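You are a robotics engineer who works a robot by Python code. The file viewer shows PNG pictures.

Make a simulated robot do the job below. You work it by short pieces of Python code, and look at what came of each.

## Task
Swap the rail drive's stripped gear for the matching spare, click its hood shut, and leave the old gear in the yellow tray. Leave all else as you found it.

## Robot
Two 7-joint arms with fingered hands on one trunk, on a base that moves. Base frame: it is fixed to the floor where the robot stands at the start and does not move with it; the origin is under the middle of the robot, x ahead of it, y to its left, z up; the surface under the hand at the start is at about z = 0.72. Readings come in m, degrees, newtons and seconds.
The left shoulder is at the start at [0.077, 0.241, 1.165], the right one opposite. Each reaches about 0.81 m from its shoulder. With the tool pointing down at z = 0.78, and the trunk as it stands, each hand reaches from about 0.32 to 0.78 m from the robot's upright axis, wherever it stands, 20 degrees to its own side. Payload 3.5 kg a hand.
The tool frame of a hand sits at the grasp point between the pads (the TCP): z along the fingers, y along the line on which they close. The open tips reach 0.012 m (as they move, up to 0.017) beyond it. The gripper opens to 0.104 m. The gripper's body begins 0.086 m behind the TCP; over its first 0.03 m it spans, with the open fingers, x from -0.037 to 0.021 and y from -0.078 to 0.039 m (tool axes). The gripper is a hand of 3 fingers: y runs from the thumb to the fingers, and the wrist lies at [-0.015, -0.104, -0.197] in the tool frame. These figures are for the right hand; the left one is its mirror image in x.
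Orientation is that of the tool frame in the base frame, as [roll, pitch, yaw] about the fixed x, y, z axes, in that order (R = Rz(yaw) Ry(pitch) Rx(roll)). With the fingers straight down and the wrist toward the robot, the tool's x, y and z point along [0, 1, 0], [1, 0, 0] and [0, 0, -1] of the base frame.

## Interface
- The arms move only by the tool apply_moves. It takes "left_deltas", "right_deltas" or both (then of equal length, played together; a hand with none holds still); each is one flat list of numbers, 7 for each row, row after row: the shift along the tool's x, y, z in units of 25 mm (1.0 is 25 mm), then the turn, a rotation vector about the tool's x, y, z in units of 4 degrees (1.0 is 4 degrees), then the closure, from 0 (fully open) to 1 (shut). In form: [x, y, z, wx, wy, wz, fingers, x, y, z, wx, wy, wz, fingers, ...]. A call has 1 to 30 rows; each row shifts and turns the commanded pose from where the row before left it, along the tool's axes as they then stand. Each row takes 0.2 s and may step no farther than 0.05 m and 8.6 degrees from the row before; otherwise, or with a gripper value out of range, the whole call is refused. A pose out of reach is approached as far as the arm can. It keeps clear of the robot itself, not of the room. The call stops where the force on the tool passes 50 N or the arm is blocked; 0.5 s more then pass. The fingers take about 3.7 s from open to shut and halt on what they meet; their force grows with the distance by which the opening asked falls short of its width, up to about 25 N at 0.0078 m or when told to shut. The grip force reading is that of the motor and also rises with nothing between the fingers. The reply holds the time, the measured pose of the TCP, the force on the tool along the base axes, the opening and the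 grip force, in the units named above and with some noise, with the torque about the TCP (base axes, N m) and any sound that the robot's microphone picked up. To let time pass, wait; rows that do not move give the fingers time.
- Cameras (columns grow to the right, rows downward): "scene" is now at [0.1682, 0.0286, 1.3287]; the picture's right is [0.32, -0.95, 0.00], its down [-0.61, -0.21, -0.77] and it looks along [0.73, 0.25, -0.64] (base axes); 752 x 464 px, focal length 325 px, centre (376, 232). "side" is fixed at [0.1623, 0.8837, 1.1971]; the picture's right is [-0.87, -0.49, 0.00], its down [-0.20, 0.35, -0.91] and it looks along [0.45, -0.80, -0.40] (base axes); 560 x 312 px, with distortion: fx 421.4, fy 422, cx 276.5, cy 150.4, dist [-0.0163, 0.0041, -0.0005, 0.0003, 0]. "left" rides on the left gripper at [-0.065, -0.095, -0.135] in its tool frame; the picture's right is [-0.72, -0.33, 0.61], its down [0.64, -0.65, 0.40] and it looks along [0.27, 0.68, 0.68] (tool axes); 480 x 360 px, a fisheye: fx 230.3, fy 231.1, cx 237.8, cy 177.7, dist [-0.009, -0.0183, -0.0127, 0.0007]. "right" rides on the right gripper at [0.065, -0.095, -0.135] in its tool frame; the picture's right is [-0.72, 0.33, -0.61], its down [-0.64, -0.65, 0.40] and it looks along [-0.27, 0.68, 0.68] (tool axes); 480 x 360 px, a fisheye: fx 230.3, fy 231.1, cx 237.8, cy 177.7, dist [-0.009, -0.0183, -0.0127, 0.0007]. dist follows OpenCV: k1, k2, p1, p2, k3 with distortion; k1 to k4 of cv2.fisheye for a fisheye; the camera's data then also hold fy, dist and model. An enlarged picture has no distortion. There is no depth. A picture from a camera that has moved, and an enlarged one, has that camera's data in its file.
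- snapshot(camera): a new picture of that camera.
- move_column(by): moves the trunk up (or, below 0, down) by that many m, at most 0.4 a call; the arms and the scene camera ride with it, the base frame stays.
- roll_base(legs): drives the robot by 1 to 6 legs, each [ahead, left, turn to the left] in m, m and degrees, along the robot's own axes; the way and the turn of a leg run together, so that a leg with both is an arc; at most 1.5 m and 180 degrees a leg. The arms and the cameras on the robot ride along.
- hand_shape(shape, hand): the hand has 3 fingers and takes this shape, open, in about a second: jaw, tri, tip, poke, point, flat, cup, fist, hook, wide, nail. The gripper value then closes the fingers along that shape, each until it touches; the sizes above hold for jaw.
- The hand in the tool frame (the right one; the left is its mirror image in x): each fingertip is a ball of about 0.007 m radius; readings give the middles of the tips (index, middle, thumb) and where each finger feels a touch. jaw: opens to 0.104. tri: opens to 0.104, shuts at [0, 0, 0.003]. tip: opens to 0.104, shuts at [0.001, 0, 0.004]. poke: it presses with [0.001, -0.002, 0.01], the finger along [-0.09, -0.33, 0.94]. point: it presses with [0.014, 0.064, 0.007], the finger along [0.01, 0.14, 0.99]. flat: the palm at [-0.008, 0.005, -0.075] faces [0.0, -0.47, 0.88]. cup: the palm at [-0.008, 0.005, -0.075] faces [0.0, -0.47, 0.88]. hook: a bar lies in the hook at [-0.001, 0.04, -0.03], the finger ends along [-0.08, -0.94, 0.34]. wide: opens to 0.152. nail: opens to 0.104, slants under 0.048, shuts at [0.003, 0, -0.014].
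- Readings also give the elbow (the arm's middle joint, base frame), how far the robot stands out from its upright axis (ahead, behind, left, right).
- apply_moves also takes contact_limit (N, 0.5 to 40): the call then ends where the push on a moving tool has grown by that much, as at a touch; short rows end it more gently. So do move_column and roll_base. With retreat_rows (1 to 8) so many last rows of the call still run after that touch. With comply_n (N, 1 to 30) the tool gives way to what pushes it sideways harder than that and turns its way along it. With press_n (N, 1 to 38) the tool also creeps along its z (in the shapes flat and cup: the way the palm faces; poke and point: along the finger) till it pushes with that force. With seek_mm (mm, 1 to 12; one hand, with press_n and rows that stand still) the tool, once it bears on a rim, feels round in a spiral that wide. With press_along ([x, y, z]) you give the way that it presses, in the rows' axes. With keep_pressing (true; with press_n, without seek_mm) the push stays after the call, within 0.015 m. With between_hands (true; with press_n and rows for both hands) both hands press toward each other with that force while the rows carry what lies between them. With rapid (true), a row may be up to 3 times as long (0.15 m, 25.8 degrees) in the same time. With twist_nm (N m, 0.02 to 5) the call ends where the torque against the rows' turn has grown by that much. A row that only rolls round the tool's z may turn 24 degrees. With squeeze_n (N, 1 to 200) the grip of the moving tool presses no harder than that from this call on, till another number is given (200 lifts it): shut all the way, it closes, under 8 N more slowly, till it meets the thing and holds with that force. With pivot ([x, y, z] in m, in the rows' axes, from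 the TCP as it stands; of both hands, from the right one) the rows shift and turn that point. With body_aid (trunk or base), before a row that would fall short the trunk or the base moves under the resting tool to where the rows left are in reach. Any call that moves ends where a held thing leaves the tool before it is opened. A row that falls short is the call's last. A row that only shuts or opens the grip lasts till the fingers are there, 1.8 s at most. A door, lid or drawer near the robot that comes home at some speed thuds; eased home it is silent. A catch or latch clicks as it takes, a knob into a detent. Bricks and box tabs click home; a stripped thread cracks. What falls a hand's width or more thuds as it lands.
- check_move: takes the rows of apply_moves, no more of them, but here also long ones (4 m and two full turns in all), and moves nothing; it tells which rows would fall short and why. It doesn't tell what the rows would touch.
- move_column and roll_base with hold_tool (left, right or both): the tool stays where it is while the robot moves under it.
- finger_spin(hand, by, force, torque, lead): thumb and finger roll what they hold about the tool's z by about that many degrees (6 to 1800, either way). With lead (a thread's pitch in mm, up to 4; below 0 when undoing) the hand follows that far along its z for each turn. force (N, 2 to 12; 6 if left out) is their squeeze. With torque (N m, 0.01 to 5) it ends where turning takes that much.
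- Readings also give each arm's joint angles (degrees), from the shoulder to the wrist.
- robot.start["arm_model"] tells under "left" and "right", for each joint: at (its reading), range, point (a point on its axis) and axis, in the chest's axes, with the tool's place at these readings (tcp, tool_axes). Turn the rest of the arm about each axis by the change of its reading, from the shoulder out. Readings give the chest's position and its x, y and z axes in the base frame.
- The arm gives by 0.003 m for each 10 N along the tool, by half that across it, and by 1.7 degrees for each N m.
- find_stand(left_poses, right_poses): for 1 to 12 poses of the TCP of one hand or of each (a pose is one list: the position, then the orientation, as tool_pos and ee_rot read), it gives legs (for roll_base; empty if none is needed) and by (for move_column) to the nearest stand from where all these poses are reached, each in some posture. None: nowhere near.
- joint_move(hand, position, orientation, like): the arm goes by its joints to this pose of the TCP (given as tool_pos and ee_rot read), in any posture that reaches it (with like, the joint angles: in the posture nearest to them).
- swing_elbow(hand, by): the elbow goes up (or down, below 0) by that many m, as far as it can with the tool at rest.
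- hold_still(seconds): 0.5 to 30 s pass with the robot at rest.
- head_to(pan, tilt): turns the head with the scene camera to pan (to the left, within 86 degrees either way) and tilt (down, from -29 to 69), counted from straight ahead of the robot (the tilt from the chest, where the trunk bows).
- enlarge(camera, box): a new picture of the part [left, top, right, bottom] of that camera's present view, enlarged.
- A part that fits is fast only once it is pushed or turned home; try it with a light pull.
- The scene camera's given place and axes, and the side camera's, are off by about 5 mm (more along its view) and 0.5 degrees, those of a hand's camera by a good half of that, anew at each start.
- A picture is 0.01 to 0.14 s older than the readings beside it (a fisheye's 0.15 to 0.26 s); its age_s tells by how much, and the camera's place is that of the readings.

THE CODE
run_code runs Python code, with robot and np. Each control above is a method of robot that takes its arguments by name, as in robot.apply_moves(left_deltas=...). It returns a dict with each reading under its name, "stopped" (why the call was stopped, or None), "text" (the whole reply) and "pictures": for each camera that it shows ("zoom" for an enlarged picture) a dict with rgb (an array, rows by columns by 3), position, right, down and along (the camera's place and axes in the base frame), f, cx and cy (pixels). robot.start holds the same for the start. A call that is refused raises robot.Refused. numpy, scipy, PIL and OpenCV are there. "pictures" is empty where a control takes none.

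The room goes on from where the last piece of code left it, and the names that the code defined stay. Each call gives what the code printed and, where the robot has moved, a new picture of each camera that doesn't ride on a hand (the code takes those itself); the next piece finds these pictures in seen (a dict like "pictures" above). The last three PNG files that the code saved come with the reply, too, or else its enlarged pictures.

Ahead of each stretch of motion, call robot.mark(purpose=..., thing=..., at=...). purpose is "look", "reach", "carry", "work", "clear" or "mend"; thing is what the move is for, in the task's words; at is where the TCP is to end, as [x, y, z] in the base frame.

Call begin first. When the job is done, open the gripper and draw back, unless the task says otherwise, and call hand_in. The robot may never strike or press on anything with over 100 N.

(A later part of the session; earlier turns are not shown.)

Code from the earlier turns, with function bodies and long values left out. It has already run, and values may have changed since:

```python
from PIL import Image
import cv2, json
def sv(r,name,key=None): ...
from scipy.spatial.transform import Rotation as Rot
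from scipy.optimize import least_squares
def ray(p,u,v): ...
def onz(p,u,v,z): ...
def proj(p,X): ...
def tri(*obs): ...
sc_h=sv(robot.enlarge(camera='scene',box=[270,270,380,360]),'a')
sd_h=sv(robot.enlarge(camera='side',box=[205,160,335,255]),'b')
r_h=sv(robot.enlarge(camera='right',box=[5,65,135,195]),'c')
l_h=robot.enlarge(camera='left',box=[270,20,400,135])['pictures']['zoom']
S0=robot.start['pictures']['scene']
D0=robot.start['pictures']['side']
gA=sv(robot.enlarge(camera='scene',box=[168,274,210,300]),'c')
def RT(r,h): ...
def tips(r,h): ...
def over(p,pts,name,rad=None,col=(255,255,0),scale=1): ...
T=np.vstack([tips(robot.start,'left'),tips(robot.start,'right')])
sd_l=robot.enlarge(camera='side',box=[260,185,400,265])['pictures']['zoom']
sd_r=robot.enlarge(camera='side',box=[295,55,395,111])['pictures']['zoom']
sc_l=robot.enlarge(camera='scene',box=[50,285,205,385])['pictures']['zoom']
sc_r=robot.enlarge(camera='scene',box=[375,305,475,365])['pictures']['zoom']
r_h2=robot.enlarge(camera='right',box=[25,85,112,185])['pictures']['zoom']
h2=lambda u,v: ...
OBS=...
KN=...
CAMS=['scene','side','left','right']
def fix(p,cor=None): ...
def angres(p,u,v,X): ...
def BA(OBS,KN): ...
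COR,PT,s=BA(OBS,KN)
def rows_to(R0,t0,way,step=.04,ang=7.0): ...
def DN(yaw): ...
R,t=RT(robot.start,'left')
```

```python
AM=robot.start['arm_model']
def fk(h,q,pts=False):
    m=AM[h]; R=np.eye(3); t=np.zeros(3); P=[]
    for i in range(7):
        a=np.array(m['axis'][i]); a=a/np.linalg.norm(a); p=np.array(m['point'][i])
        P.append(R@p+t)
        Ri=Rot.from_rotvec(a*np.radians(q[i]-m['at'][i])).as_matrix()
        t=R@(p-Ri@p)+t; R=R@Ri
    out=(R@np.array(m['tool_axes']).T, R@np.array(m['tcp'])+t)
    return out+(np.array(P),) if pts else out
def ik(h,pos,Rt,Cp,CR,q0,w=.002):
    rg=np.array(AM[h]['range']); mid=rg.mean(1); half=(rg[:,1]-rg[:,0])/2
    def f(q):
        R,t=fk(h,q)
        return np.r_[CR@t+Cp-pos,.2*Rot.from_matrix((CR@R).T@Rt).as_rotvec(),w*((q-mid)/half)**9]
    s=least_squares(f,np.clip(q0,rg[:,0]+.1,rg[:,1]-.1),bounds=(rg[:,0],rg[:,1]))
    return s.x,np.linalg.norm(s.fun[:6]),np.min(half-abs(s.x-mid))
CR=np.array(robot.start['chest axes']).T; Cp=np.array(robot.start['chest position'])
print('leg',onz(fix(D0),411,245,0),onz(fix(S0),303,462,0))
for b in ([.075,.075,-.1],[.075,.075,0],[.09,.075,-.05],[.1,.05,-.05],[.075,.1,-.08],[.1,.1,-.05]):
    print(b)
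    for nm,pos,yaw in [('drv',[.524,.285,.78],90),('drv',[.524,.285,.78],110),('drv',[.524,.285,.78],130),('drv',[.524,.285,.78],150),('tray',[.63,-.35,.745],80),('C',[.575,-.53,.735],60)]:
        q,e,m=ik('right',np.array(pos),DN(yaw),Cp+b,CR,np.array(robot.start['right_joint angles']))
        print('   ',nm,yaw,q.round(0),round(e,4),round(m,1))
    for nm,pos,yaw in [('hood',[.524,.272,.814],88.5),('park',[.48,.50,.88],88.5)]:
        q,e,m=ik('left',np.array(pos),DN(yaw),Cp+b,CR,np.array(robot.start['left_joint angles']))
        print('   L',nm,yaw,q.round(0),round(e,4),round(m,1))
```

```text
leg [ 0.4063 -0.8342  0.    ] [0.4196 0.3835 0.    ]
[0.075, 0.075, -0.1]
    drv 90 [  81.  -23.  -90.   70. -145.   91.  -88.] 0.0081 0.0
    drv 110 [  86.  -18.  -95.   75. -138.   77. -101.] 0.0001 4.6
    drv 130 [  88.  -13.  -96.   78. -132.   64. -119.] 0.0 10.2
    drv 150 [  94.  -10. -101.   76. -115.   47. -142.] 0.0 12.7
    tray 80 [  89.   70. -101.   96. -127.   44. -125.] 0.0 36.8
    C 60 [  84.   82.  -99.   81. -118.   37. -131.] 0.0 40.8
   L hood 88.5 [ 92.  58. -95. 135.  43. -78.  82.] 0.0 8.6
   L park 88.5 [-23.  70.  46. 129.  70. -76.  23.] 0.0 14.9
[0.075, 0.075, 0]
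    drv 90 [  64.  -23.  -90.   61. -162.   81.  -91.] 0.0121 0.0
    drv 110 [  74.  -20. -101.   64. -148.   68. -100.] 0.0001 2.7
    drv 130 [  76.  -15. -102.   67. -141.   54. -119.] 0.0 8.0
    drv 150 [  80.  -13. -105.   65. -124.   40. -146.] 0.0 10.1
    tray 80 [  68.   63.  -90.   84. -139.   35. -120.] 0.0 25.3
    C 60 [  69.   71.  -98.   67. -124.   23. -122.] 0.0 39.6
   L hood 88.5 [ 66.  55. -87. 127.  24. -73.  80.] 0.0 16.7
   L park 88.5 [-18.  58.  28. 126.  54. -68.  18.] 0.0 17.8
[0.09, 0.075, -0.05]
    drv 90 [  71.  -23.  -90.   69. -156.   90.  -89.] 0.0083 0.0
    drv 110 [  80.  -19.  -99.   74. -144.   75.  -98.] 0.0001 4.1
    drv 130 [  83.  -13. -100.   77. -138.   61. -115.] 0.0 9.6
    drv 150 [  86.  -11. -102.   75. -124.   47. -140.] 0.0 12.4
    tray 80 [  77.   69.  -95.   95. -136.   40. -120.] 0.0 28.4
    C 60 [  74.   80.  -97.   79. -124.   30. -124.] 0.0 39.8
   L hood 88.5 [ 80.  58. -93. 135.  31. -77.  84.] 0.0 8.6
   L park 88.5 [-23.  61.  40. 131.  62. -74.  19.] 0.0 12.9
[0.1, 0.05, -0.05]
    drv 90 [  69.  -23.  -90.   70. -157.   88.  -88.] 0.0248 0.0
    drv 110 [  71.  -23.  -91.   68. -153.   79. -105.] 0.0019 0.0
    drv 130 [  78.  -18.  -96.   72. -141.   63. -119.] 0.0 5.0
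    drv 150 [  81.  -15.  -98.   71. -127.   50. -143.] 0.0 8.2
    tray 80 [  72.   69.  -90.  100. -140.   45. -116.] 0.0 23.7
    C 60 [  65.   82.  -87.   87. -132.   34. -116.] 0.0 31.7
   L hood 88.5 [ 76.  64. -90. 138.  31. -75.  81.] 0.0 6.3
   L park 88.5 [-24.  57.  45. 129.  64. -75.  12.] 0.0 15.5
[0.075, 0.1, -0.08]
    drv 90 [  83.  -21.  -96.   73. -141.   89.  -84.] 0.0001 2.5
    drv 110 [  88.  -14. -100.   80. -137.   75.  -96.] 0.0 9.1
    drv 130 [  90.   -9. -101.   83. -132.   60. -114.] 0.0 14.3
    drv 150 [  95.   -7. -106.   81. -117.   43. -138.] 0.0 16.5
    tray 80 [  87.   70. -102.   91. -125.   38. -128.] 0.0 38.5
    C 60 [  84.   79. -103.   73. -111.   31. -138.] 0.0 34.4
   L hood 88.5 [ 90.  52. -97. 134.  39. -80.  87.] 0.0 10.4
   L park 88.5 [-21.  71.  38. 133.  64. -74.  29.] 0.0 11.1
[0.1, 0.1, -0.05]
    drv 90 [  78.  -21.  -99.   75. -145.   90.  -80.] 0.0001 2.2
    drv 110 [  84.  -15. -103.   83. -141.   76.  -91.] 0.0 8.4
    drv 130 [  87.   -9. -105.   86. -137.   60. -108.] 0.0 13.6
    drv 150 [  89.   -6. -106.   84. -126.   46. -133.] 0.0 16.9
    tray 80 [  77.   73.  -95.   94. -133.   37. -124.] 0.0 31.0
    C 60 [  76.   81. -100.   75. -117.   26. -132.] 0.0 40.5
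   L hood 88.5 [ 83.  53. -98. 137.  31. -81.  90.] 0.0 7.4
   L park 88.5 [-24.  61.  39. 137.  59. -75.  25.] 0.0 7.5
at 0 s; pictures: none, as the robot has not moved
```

```python
from scipy.spatial.transform import Slerp
LAST=robot.start
def show(r,h=None):
    global LAST
    LAST=r
    for l in r['text'].split('\n'):
        if h and l.startswith('left_' if h=='right' else 'right_') and not ('tool_pos' in l or 'width' in l): continue
        if l.startswith(('stands out','head pan','chest axes')): continue
        print(l)
    return r
def curve(pts,rad=.04):
    pts=[np.array(p,float) for p in pts]; out=[pts[0]]
    for i in range(1,len(pts)-1):
        a,b,c=pts[i-1],pts[i],pts[i+1]
        ra=min(rad,np.linalg.norm(a-b)*(.5 if i>1 else .8)); rc=min(rad,np.linalg.norm(c-b)*(.5 if i<len(pts)-2 else .8))
        p0=b+(a-b)/np.linalg.norm(a-b)*ra; p2=b+(c-b)/np.linalg.norm(c-b)*rc
        for s in np.linspace(0,1,12): out.append((1-s)**2*p0+2*s*(1-s)*b+s*s*p2)
    out.append(pts[-1]); return np.array(out)
def path(R0,t0,pts,R1,g,step=.04,ang=6.5,rad=.04,turn=(0,1),nmin=1):
    C=curve([t0]+list(pts),rad); L=np.r_[0,np.cumsum(np.linalg.norm(np.diff(C,axis=0),axis=1))]
    rv=Rot.from_matrix(R0.T@R1).as_rotvec()
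    for n in range(nmin,60):
        w=np.minimum(1,np.minimum(np.arange(1,n+1),np.arange(n,0,-1))/2.5); s=np.r_[0,np.cumsum(w)]/w.sum()
        P=np.stack([np.interp(s*L[-1],L,C[:,k]) for k in range(3)],1)
        a=np.clip((s-turn[0])/(turn[1]-turn[0]),0,1)
        if np.linalg.norm(np.diff(P,axis=0),axis=1).max()<=step and np.degrees(np.linalg.norm(rv))*np.diff(a).max()<=ang: break
    rows=[]
    for i in range(n):
        R=R0@Rot.from_rotvec(rv*a[i]).as_matrix()
        rows+=list(R.T@(P[i+1]-P[i])/.025)+list(np.degrees(rv*(a[i+1]-a[i]))/4)+[g]
    return [float(x) for x in rows]
def go(h,pts,R1,g,**k):
    R,t=RT(LAST,h); return path(R,t,pts,R if R1 is None else R1,g,**k)
def snap(cam,box=None,name=None,scale=1):
    r=robot.enlarge(camera=cam,box=[int(round(b)) for b in box]) if box is not None else robot.snapshot(camera=cam)
    p=list(r['pictures'].values())[0]; p['cam']=cam
    if name: Image.fromarray(cv2.resize(p['rgb'],None,fx=scale,fy=scale,interpolation=cv2.INTER_CUBIC)).save(name+'.png')
    return p
def zoomat(cam,X,half,name=None,scale=1):
    p=snap(cam); u,v=proj(fix(p),X)[0]; H,W=p['rgb'].shape[:2]
    hw=half*(W/H if cam in('scene','side') else 1)
    return snap(cam,[max(0,u-hw),max(0,v-half),min(W,u+hw),min(H,v+half)],name,scale)
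HC=np.array([.5237,.2720])
rows=go('left',[[.505,.289,.885],[*HC,.85]],DN(88.5),.6)
print(len(rows)//7,robot.check_move(left_deltas=rows)['text'])
robot.mark(purpose='reach',thing='hood',at=[*HC.tolist(),.817])
r=show(robot.apply_moves(left_deltas=rows),'left')
import time; time.sleep(.4)
l1=zoomat('left',[*HC,.80],85,'a',2)
s1=zoomat('side',[*HC,.82],36,'b',1)
```

```text
10 every row is in reach
left fingertips at the last pose, as now bent (base frame): [[0.581, 0.265, 0.846], [0.583, 0.281, 0.845], [0.464, 0.274, 0.847]]
t: 2.5
left_tool_pos: [0.5224, 0.271, 0.8491]
left_ee_rot: [-179.8, -0.3, 88.6]
left_wrist_force: [0.1, 0.0, 0.3]
left_torque: [-0.02, 0.03, 0.02]
left_width: 0.0414
left_grasp_force: 0.1
left_shape: jaw
left_fingertips: [[-0.0065, 0.0269, 0.0042], [0.0112, 0.0271, 0.0036], [0.0006, -0.0293, 0.0032]]
left_joint angles: [29.3, 34.6, -17.7, 113.9, 26.2, -85.0, 26.2]
left_elbow: [0.1888, 0.405, 0.937]
right_tool_pos: [0.4707, 0.0412, 0.9331]
right_width: 0.1035
left joints allow a turn about the tool's z of: [200.0, -120.0]
trunk travel left (down, up): [-0.262, 0.492]
robot x, y, heading: [0.0025, -0.0013, -0.1]
chest position: [0.0583, -0.0004, 1.1687]
at 2 s; pictures: scene, side, a.png, b.png
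```

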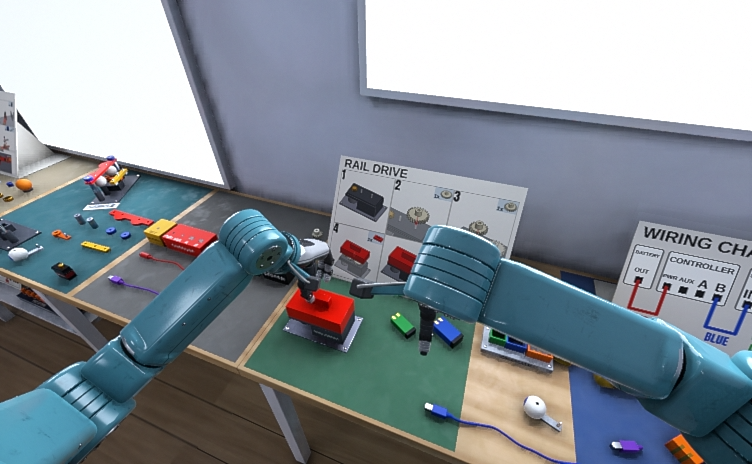

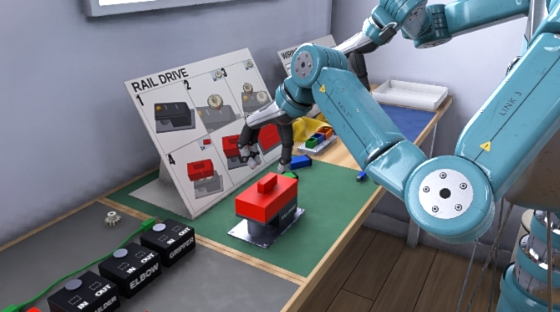

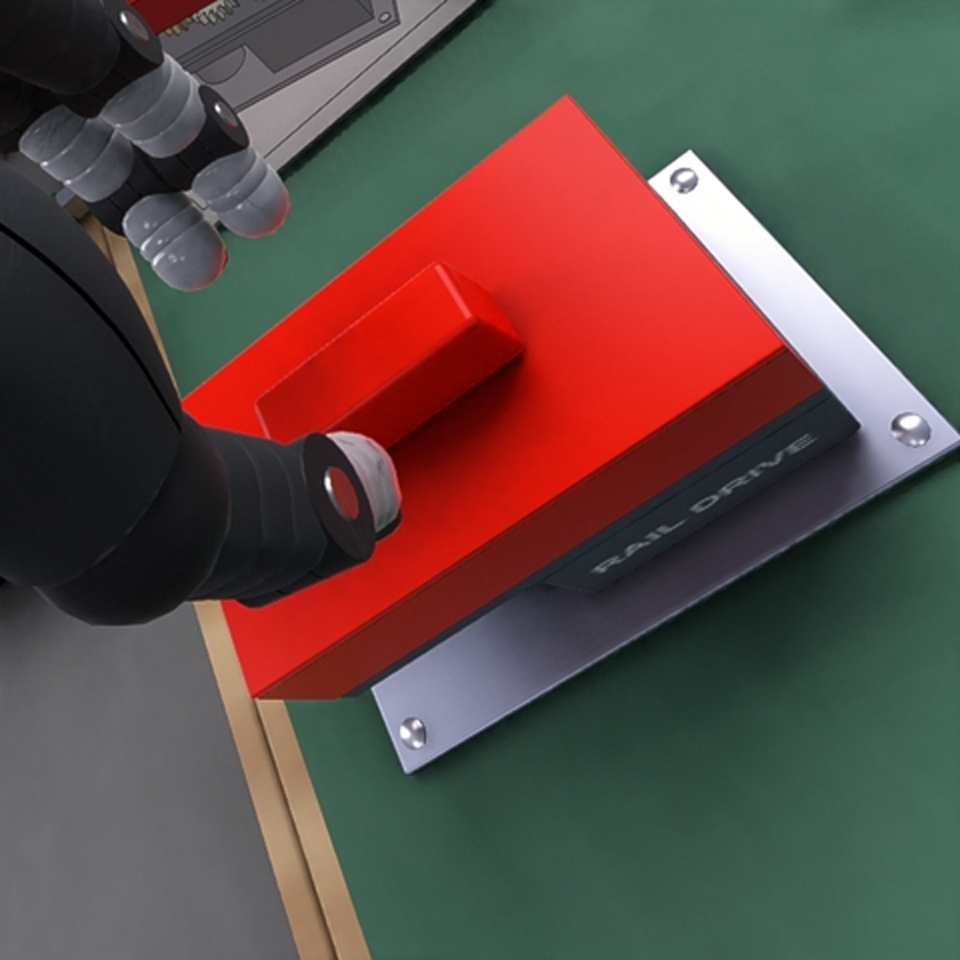

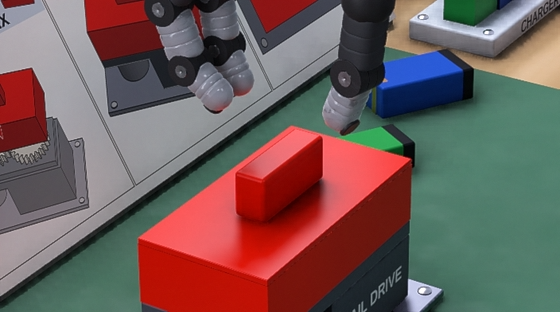

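```python
for n,q in dict(NL=(252,698),FR=(568,94),NR=(786,345),bNL=(342,698),bNR=(825,386),pNL=(407,772),pFR=(690,150),sNL=(412,733),sNR=(910,429),hFR=(439,262),hNR=(472,317),hFL=(255,401)).items():
    print(n,(proj(fix(l1),PT[n])[0]*2+.5-q).round(1)); OBS[n].append((l1,*h2(*q)))
OBS['FR'].append((s1,292,126)); OBS['NR'].append((s1,411,159)); OBS['sNR'].append((s1,425,291))
T1=tips(LAST,'left'); print(proj(fix(l1),T1)*2+.5,proj(fix(s1),T1))
KN+=[(l1,*h2(254,203),T1[0]),(l1,*h2(190,255),T1[1]),(s1,217,94,T1[1]),(s1,340,114,T1[2])]
COR,PT,s=BA(OBS,KN)
print(COR,s.cost)
for n in PT: print(n,PT[n],tri(*[(fix(p),u,v) for p,u,v in OBS[n]])[1])
for p,u,v,X in KN: print(round(np.linalg.norm(angres(fix(p),u,v,X)),4))
for i in range(3):
    p=snap('left'); print(p['position'],p['along'])
```

```text
NL [-7.3 -2.8]
FR [-6.8 -1.7]
NR [-13.1  -4.6]
bNL [-9.5 -1.2]
bNR [-9.1 -0.6]
pNL [-5.3  1.9]
pFR [-3.6 -0.5]
sNL [-4.5  1.3]
sNR [-4.9  0.7]
hFR [-7.6 -5.9]
hNR [-5.  -2.2]
hFL [-9.7 -1. ]
[[263.4444 201.3434]
 [195.8717 254.8721]
 [350.4177 485.4752]] [[239.3784  87.3962]
 [216.718  100.8681]
 [340.8264 120.4133]]
{'scene': array([-0.0001, -0.0052, -0.0139,  0.0016, -0.0018, -0.002 ]), 'side': array([ 0.002 ,  0.0029,  0.0002, -0.0004,  0.0024, -0.005 ]), 'left': array([-0.0013, -0.0025,  0.0055, -0.0009,  0.0008,  0.0025]), 'right': array([-0.0005,  0.0003,  0.0083, -0.0024, -0.0003,  0.0008])} 25.11166279918885
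NL [0.4923 0.3339 0.7989] [0.0002, 0.0005, 0.0001, 0.0002, 0.0002]
FL [0.5581 0.3322 0.7987] [0.0005, 0.0003, 0.0005, 0.0004]
FR [0.5541 0.2086 0.7988] [0.0002, 0.0005, 0.0006, 0.0001, 0.0003]
NR [0.4891 0.2107 0.7989] [0.0006, 0.0002, 0.0002, 0.0007, 0.0003]
bNL [0.492  0.3339 0.7665] [0.0003, 0.0003, 0.0006, 0.0002, 0.0006]
bNR [0.4886 0.2108 0.7669] [0.0006, 0.0001, 0.0004, 0.0003]
pNL [0.4809 0.3483 0.7244] [0.0004, 0.0004, 0.0005, 0.0001, 0.0004]
pNR [0.4767 0.1974 0.7243] [0.0005, 0.0003, 0.0002]
pFR [0.5653 0.195  0.7243] [0.0001, 0.0001, 0.0]
pFL [0.5696 0.3463 0.7243] [0.0001, 0.0001]
sNL [0.4871 0.3419 0.7256] [0.0002, 0.0003, 0.0001, 0.0002, 0.0003]
sNR [0.4831 0.204  0.726 ] [0.0002, 0.0001, 0.0002, 0.0002, 0.0001]
hNL [0.517  0.2961 0.8211] [0.0007, 0.0001, 0.0017, 0.0011]
hFL [0.5314 0.2955 0.8208] [0.0004, 0.0007, 0.0003, 0.0003, 0.0005]
hNR [0.5158 0.2471 0.8211] [0.0002, 0.0002, 0.0002, 0.0003, 0.0002]
hFR [0.5296 0.2467 0.8211] [0.0007, 0.0001, 0.0002, 0.0004, 0.0006]
g1 [0.5804 0.1276 0.7372] [0.0001, 0.0001]
g2 [0.5908 0.121  0.7368] [0.0001, 0.0001]
b1 [0.5958 0.0365 0.7408] [0.0002, 0.0002]
b2 [0.606  0.0296 0.7407] [0.0001, 0.0001]
gB [0.7923 0.4242 0.7417] [0.0005, 0.0014, 0.0019]
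brdTL [0.8088 0.3352 0.9839] [0.0004, 0.0001, 0.0004]
0.0004
0.0007
0.0016
0.0006
0.0023
0.001
0.0027
0.0014
0.0008
0.0016
0.0015
[0.4254 0.2081 0.9845] [ 0.6888  0.2541 -0.679 ]
[0.4254 0.2081 0.9845] [ 0.6888  0.2541 -0.679 ]
[0.4254 0.2081 0.9845] [ 0.6888  0.2541 -0.679 ]
at 2 s; pictures: none, as the robot has not moved
```

```python
G=[.5238,.2713,.8128]
robot.mark(purpose='reach',thing='hood',at=G)
rows=go('left',[G],DN(88.4),.72,step=.014)
r=show(robot.apply_moves(left_deltas=rows+[0,0,0,0,0,0,1.]*3),'left')
GRASP=r
time.sleep(.3)
l2=zoomat('left',[*HC,.78],105,'a',2)
s2=snap('side',[205,160,335,255],'b')
```

```text
t: 5.5
left_tool_pos: [0.5252, 0.2728, 0.8135]
left_ee_rot: [179.8, 0.3, 88.2]
left_wrist_force: [1.3, 0.2, 0.3]
left_mean force: [0.66, 0.64, -0.32]
left_torque: [-0.03, 0.0, 0.0]
left_width: 0.0097
left_grasp_force: 25.2
left_shape: jaw
left_fingertips: [[-0.0074, 0.0116, 0.004], [0.0124, 0.0124, 0.0034], [0.0004, -0.0136, 0.0038]]
left_touch: [[-0.0067, 0.0077, 0.0036], [0.012, 0.0077, 0.0041], [-0.0001, -0.0082, 0.0033]]
left_joint angles: [25.7, 33.9, -18.4, 110.2, 24.3, -77.9, 25.0]
left_elbow: [0.1716, 0.4003, 0.9265]
right_tool_pos: [0.4707, 0.0412, 0.933]
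right_width: 0.1035
left joints allow a turn about the tool's z of: [190.0, -160.0]
trunk travel left (down, up): [-0.262, 0.492]
robot x, y, heading: [0.0025, -0.0013, -0.1]
chest position: [0.0584, -0.0003, 1.1687]
at 5 s; pictures: scene, side, a.png, b.png
```

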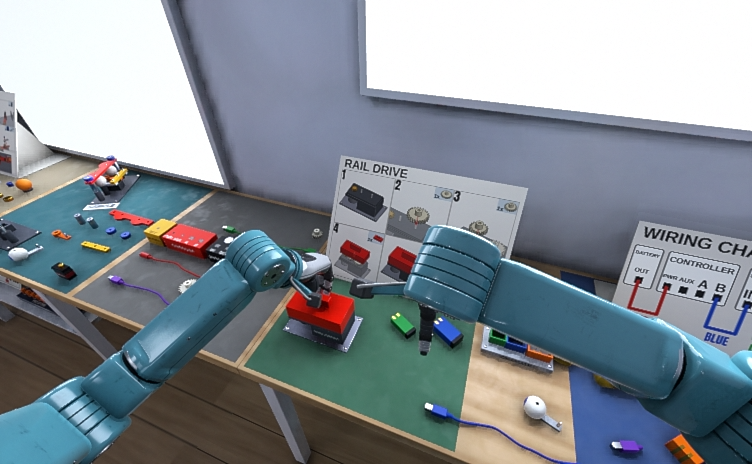

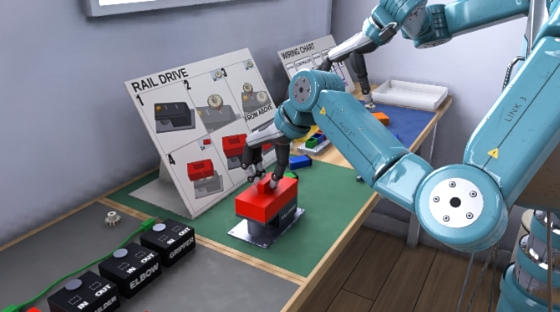

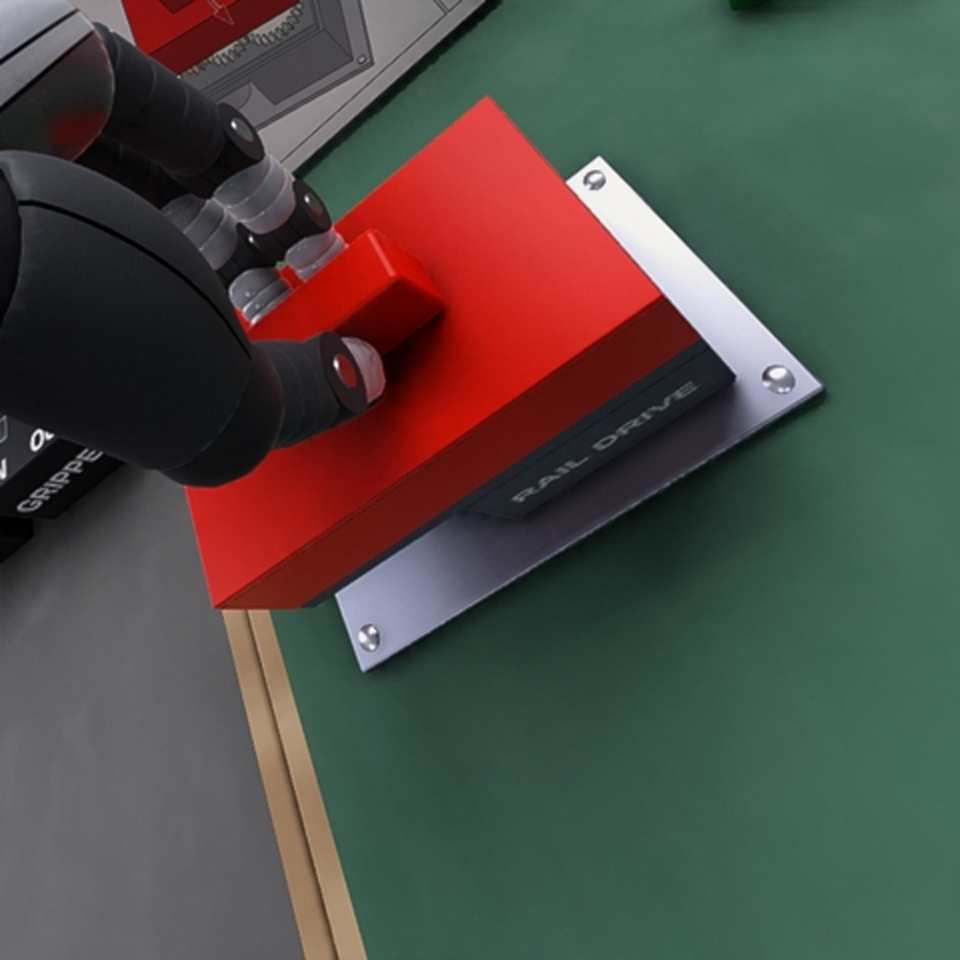

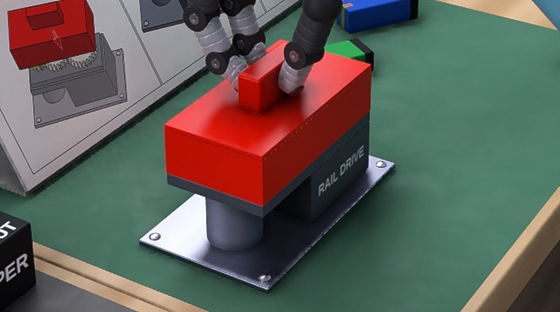

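```python
R,t=RT(LAST,'left')
up=R.T@np.array([0,0,1.])
rows=[]
for d in [.002,.002,.002,.002,.003,.004,.005,.005,.005,.005,.005]:
    rows+=list(up*d/.025)+[0,0,0,1.]
robot.mark(purpose='work',thing='hood',at=(t+[0,0,.04]).tolist())
r=show(robot.apply_moves(left_deltas=[float(x) for x in rows],contact_limit=35),'left')
LIFT=r
time.sleep(.3)
l3=zoomat('left',[*HC,.80],105,'a',2)
s3=snap('side',[205,150,335,245],'b')
r3=snap('right',[25,85,112,185],'c',2)
```

```text
t: 8.1
left_tool_pos: [0.5258, 0.2724, 0.8515]
left_ee_rot: [179.8, 0.3, 88.2]
left_wrist_force: [0.0, -0.1, -0.4]
left_torque: [-0.03, 0.01, -0.03]
left_width: 0.0098
left_grasp_force: 24.6
left_shape: jaw
left_fingertips: [[-0.0074, 0.0116, 0.004], [0.0105, 0.0119, 0.0041], [0.0004, -0.0136, 0.0038]]
left_touch: [[-0.008, 0.0086, 0.0044], [0.0111, 0.0077, 0.0047], [-0.0001, -0.0083, 0.0032]]
left_joint angles: [29.6, 34.7, -17.2, 113.5, 27.2, -84.6, 25.5]
left_elbow: [0.1902, 0.4054, 0.9387]
right_tool_pos: [0.4707, 0.0411, 0.933]
right_width: 0.1035
left joints allow a turn about the tool's z of: [200.0, -120.0]
trunk travel left (down, up): [-0.262, 0.492]
robot x, y, heading: [0.0025, -0.0013, -0.1]
chest position: [0.0584, -0.0004, 1.1687]
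heard: pop
at 8 s; pictures: scene, side, a.png, b.png, c.png
```

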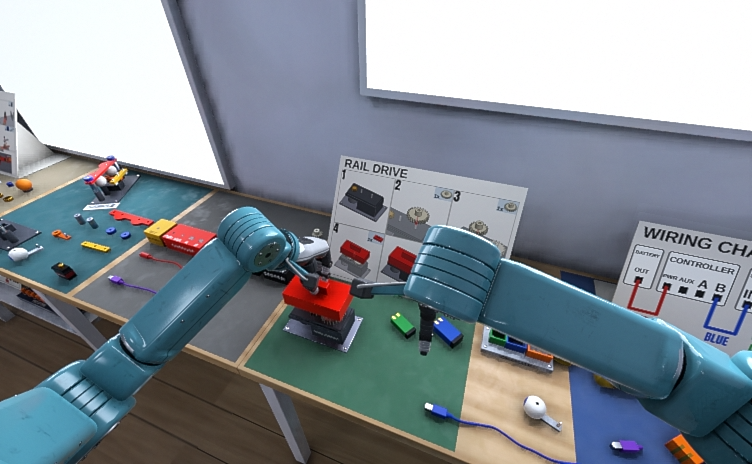

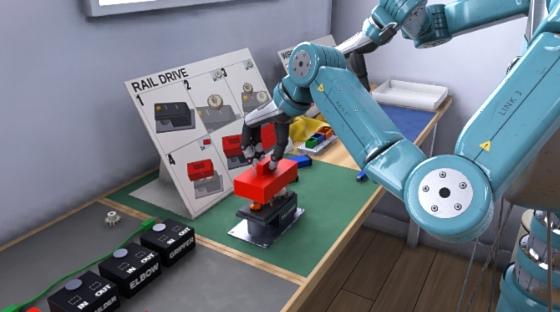

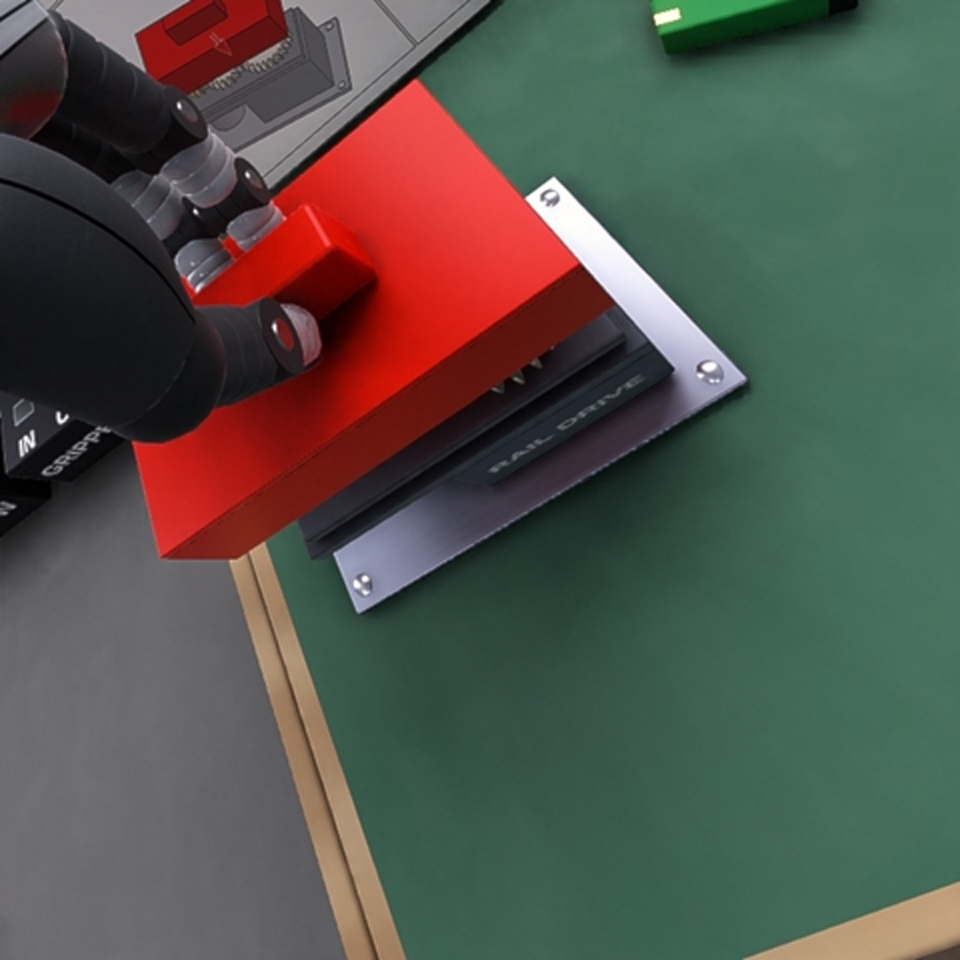

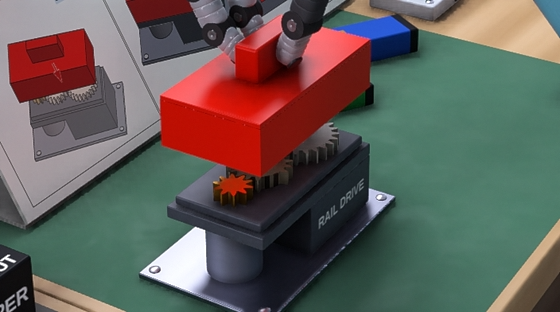

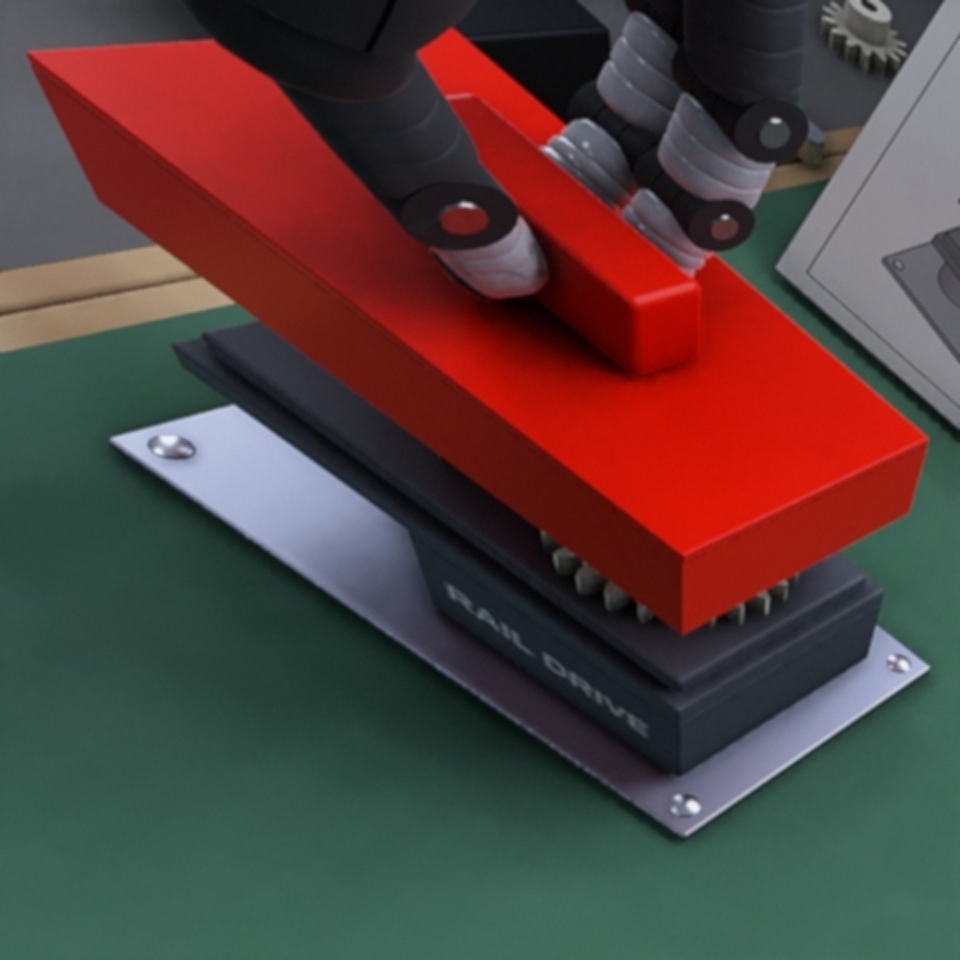

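```python
P=[.50,.37,.93]
rows=go('left',[[.5255,.2735,.885],P],None,1.,step=.03)
print(len(rows)//7,robot.check_move(left_deltas=rows)['text'])
robot.mark(purpose='carry',thing='hood',at=P)
r=show(robot.apply_moves(left_deltas=rows),'left')
time.sleep(.3)
sc4=zoomat('scene',[*HC,.78],25,'a',1)
l4=zoomat('left',[*HC,.78],45,'b',2)
r4=zoomat('right',[*HC,.78],35,'c',2)
s4=zoomat('side',[*HC,.78],26)
S4=snap('scene')
sc4w=snap('scene',[270,270,380,360])
```

```text
7 every row is in reach
left fingertips at the last pose, as now bent (base frame): [[0.511, 0.363, 0.927], [0.511, 0.381, 0.927], [0.486, 0.37, 0.928]]
t: 9.9
left_tool_pos: [0.4982, 0.3701, 0.932]
left_ee_rot: [179.9, 0.5, 88.0]
left_wrist_force: [-0.6, -0.4, -0.3]
left_torque: [-0.02, -0.01, 0.05]
left_width: 0.0101
left_grasp_force: 24.8
left_shape: jaw
left_fingertips: [[-0.0056, 0.0119, 0.003], [0.0105, 0.0119, 0.0041], [0.0004, -0.0136, 0.0038]]
left_touch: [[-0.0057, 0.0077, 0.0032], [0.0108, 0.0075, 0.004], [0.0006, -0.0074, 0.0026]]
left_joint angles: [27.5, 47.7, 0.3, 116.9, 45.9, -89.8, 18.2]
left_elbow: [0.1685, 0.4647, 0.9814]
right_tool_pos: [0.4707, 0.041, 0.9329]
right_width: 0.1035
left joints allow a turn about the tool's z of: [190.0, -50.0]
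trunk travel left (down, up): [-0.262, 0.492]
robot x, y, heading: [0.0025, -0.0013, -0.1]
chest position: [0.0583, -0.0004, 1.1687]
at 10 s; pictures: scene, side, a.png, b.png, c.png
```

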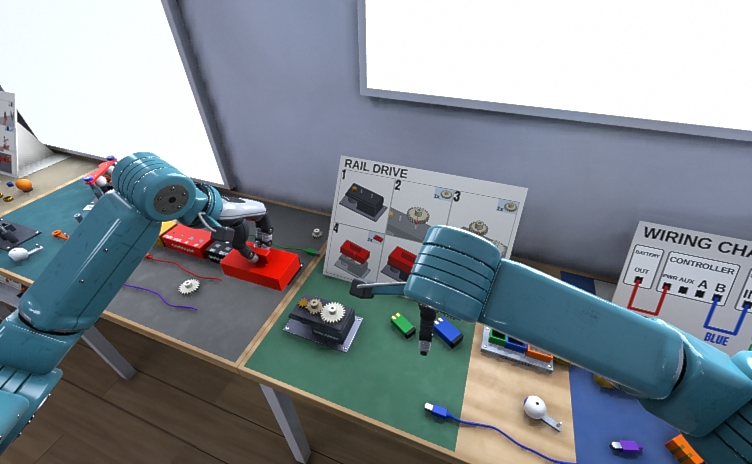

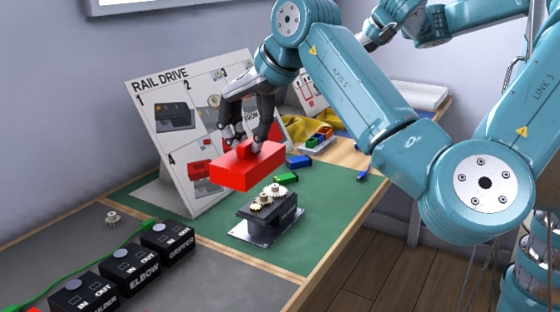

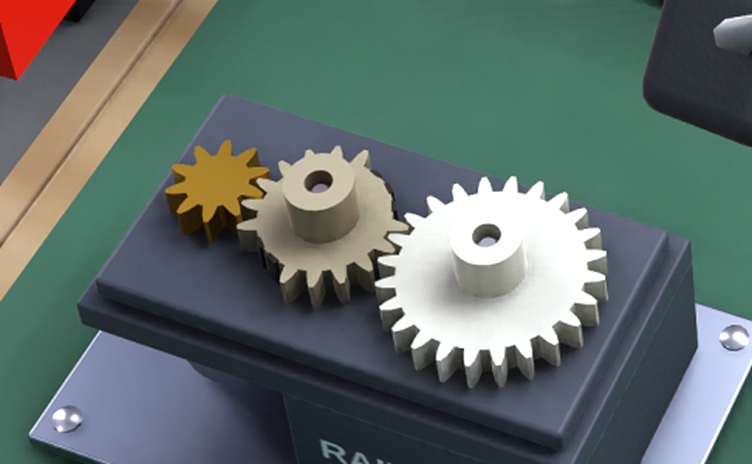

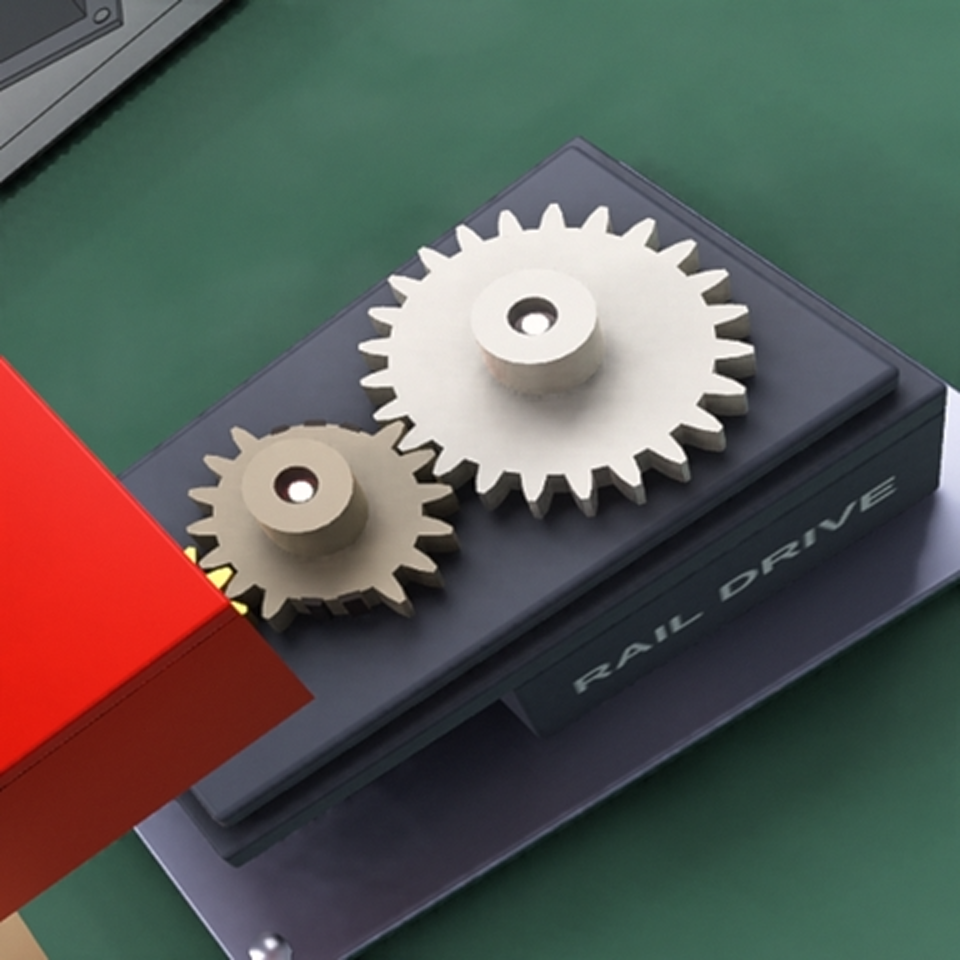

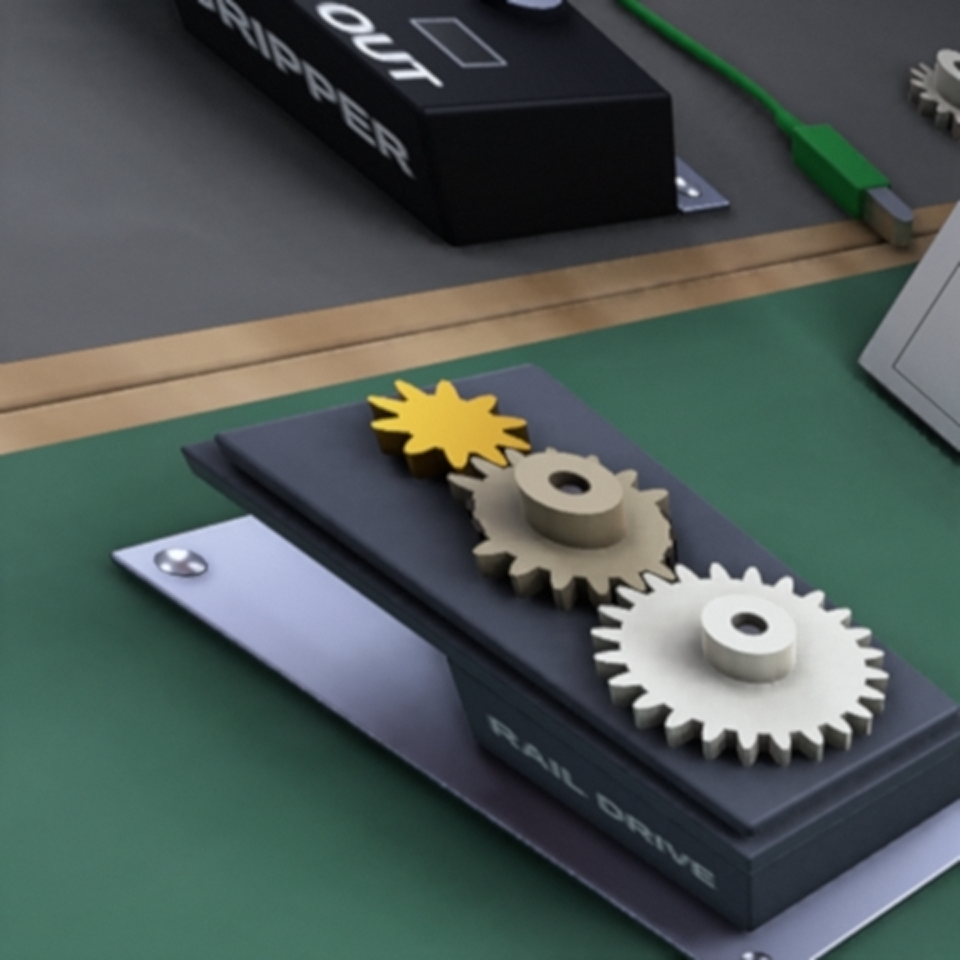

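```python
Image.fromarray(cv2.resize(s4['rgb'],None,fx=2,fy=2,interpolation=cv2.INTER_CUBIC)).save('a.png')
OBS['mid']=[(sc4,318.5,181),(l4,*h2(297,485)),(r4,*h2(569,482))]
OBS['big']=[(sc4,486.5,235),(l4,*h2(533,316)),(r4,*h2(749,623))]
OBS['pin']=[(sc4,217.5,180),(r4,*h2(450,424))]
OBS['sNL']+=[(sc4,67,418),(l4,*h2(269,951)),(r4,*h2(180,562)),(l2,*h2(369,637)),(l3,*h2(362,584))]
OBS['sNR']+=[(l2,*h2(778,379)),(l3,*h2(709,372))]
OBS['pNL']+=[(l2,*h2(364,671)),(l3,*h2(358,613))]
OBS['pNR']+=[(l2,*h2(825,386)),(l3,*h2(748,380))]
OBS['pFR']+=[(l2,*h2(600,155)),(l3,*h2(554,177))]
OBS['NL']+=[(l2,*h2(215,607))];OBS['NR']+=[(l2,*h2(662,296))];OBS['FR']+=[(l2,*h2(488,95))]
OBS['bNL']+=[(l2,*h2(299,607))];OBS['bNR']+=[(l2,*h2(702,339)),(l4,*h2(946,384)),(r4,*h2(750,856))]
COR,PT,s=BA(OBS,KN)
print(COR,s.cost)
for n in PT: print(n,PT[n],tri(*[(fix(p),u,v) for p,u,v in OBS[n]])[1])
def circ(P):
    A=np.c_[2*P[:,:2],np.ones(len(P))]; x=np.linalg.lstsq(A,(P[:,:2]**2).sum(1),rcond=None)[0]
    return x[:2],np.sqrt(x[2]+x[0]**2+x[1]**2)
def teeth(P,Ns=range(8,31)):
    c,r=circ(P); a=np.arctan2(P[:,1]-c[1],P[:,0]-c[0])
    N=max(Ns,key=lambda n:abs(np.exp(1j*n*a).mean())); m=np.exp(1j*N*a).mean()
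    return c,round(r,4),N,round(abs(m),3),round(np.degrees(np.angle(m))/N%(360/N),2)
tm=[(235,427),(203,457),(188,493),(187,531),(201,568),(228,598),(268,619),(403,599),(433,568),(451,531),(451,491),(434,452),(402,421)]
tb=[(555,204),(603,206),(652,218),(695,241),(727,271),(747,308),(753,349),(745,391),(723,428),(683,460),(637,486),(585,499),(532,501),(481,492),(436,472),(375,419),(360,382),(359,347),(368,311),(389,277),(420,249),(460,226),(505,210)]
zt=PT['pin'][2]
print(teeth(np.array([onz(fix(l4),*h2(*q),zt) for q in tm])))
print(teeth(np.array([onz(fix(l4),*h2(*q),zt) for q in tb])))
tp=[(227,140),(256,149),(269,171),(262,196),(238,215),(206,222),(178,212),(166,190),(173,166),(197,147)]
print(teeth(np.array([onz(fix(sc4),*q,zt) for q in tp])))
rC=zoomat('right',[.574,-.53,.73],14,'b',1)
rT=zoomat('right',[.62,-.38,.73],42,'c',2)
```

```text
{'scene': array([ 0.0008, -0.0041, -0.0131,  0.0041, -0.0044, -0.0027]), 'side': array([ 0.0027,  0.0035,  0.0009,  0.0008,  0.0014, -0.0032]), 'left': array([-0.0007, -0.002 ,  0.0058,  0.0006, -0.0009, -0.0005]), 'right': array([-0.0007,  0.0002,  0.0082, -0.0005, -0.0008,  0.0018])} 52.50690629892409
NL [0.4923 0.3342 0.7997] [0.0001, 0.0005, 0.0003, 0.0002, 0.0013, 0.0011]
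FL [0.558  0.3327 0.7996] [0.0004, 0.0004, 0.0006, 0.0005]
FR [0.5542 0.2092 0.7997] [0.0002, 0.0004, 0.0006, 0.001, 0.0004, 0.0009]
NR [0.4891 0.2113 0.7997] [0.0007, 0.0001, 0.0002, 0.0013, 0.0003, 0.0006]
bNL [0.4921 0.3343 0.7675] [0.0004, 0.0003, 0.0005, 0.0002, 0.0018, 0.0011]
bNR [0.4888 0.2114 0.7679] [0.0006, 0.0002, 0.0004, 0.0012, 0.0004, 0.0002, 0.0007]
pNL [0.481  0.3488 0.7255] [0.0005, 0.0005, 0.0007, 0.0002, 0.0019, 0.0005, 0.0025]
pNR [0.4769 0.1982 0.7254] [0.0006, 0.0004, 0.0002, 0.0004, 0.001]
pFR [0.5656 0.1958 0.7254] [0.0002, 0.0004, 0.001, 0.0007, 0.0011]
pFL [0.5695 0.3467 0.7254] [0.0001, 0.0001]
sNL [0.4873 0.3424 0.7266] [0.0002, 0.0004, 0.0005, 0.0003, 0.0016, 0.0003, 0.0005, 0.0005, 0.0006, 0.0024]
sNR [0.4834 0.2046 0.7269] [0.0001, 0.0001, 0.0003, 0.001, 0.0002, 0.0003, 0.0012]
hNL [0.517  0.2965 0.8218] [0.0007, 0.0001, 0.0016, 0.001]
hFL [0.5313 0.2959 0.8215] [0.0005, 0.0008, 0.0003, 0.0004, 0.0015]
hNR [0.5157 0.2474 0.8217] [0.0002, 0.0001, 0.0001, 0.0005, 0.0005]
hFR [0.5296 0.247  0.8217] [0.0007, 0.0002, 0.0003, 0.0006, 0.0011]
g1 [0.5805 0.1285 0.7386] [0.0, 0.0]
g2 [0.5908 0.122  0.7382] [0.0, 0.0]
b1 [0.5959 0.0377 0.7424] [0.0003, 0.0003]
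b2 [0.6061 0.0309 0.7423] [0.0002, 0.0002]
gB [0.7915 0.4248 0.7435] [0.0005, 0.0014, 0.0019]
brdTL [0.8078 0.3356 0.985 ] [0.0006, 0.0002, 0.0006]
mid [0.5238 0.2863 0.7936] [0.0002, 0.0003, 0.0001]
big [0.5225 0.2443 0.7939] [0.0002, 0.0002, 0.0001]
pin [0.5242 0.3138 0.7821] [0.0002, 0.0002]
(array([0.5236, 0.2865]), np.float64(0.0198), 18, np.float64(0.955), np.float64(18.67))
(array([0.5223, 0.2444]), np.float64(0.0258), 24, np.float64(0.993), np.float64(13.47))
(array([0.5243, 0.3139]), np.float64(0.0117), 10, np.float64(0.981), np.float64(15.74))
at 10 s; pictures: a.png, b.png, c.png
```

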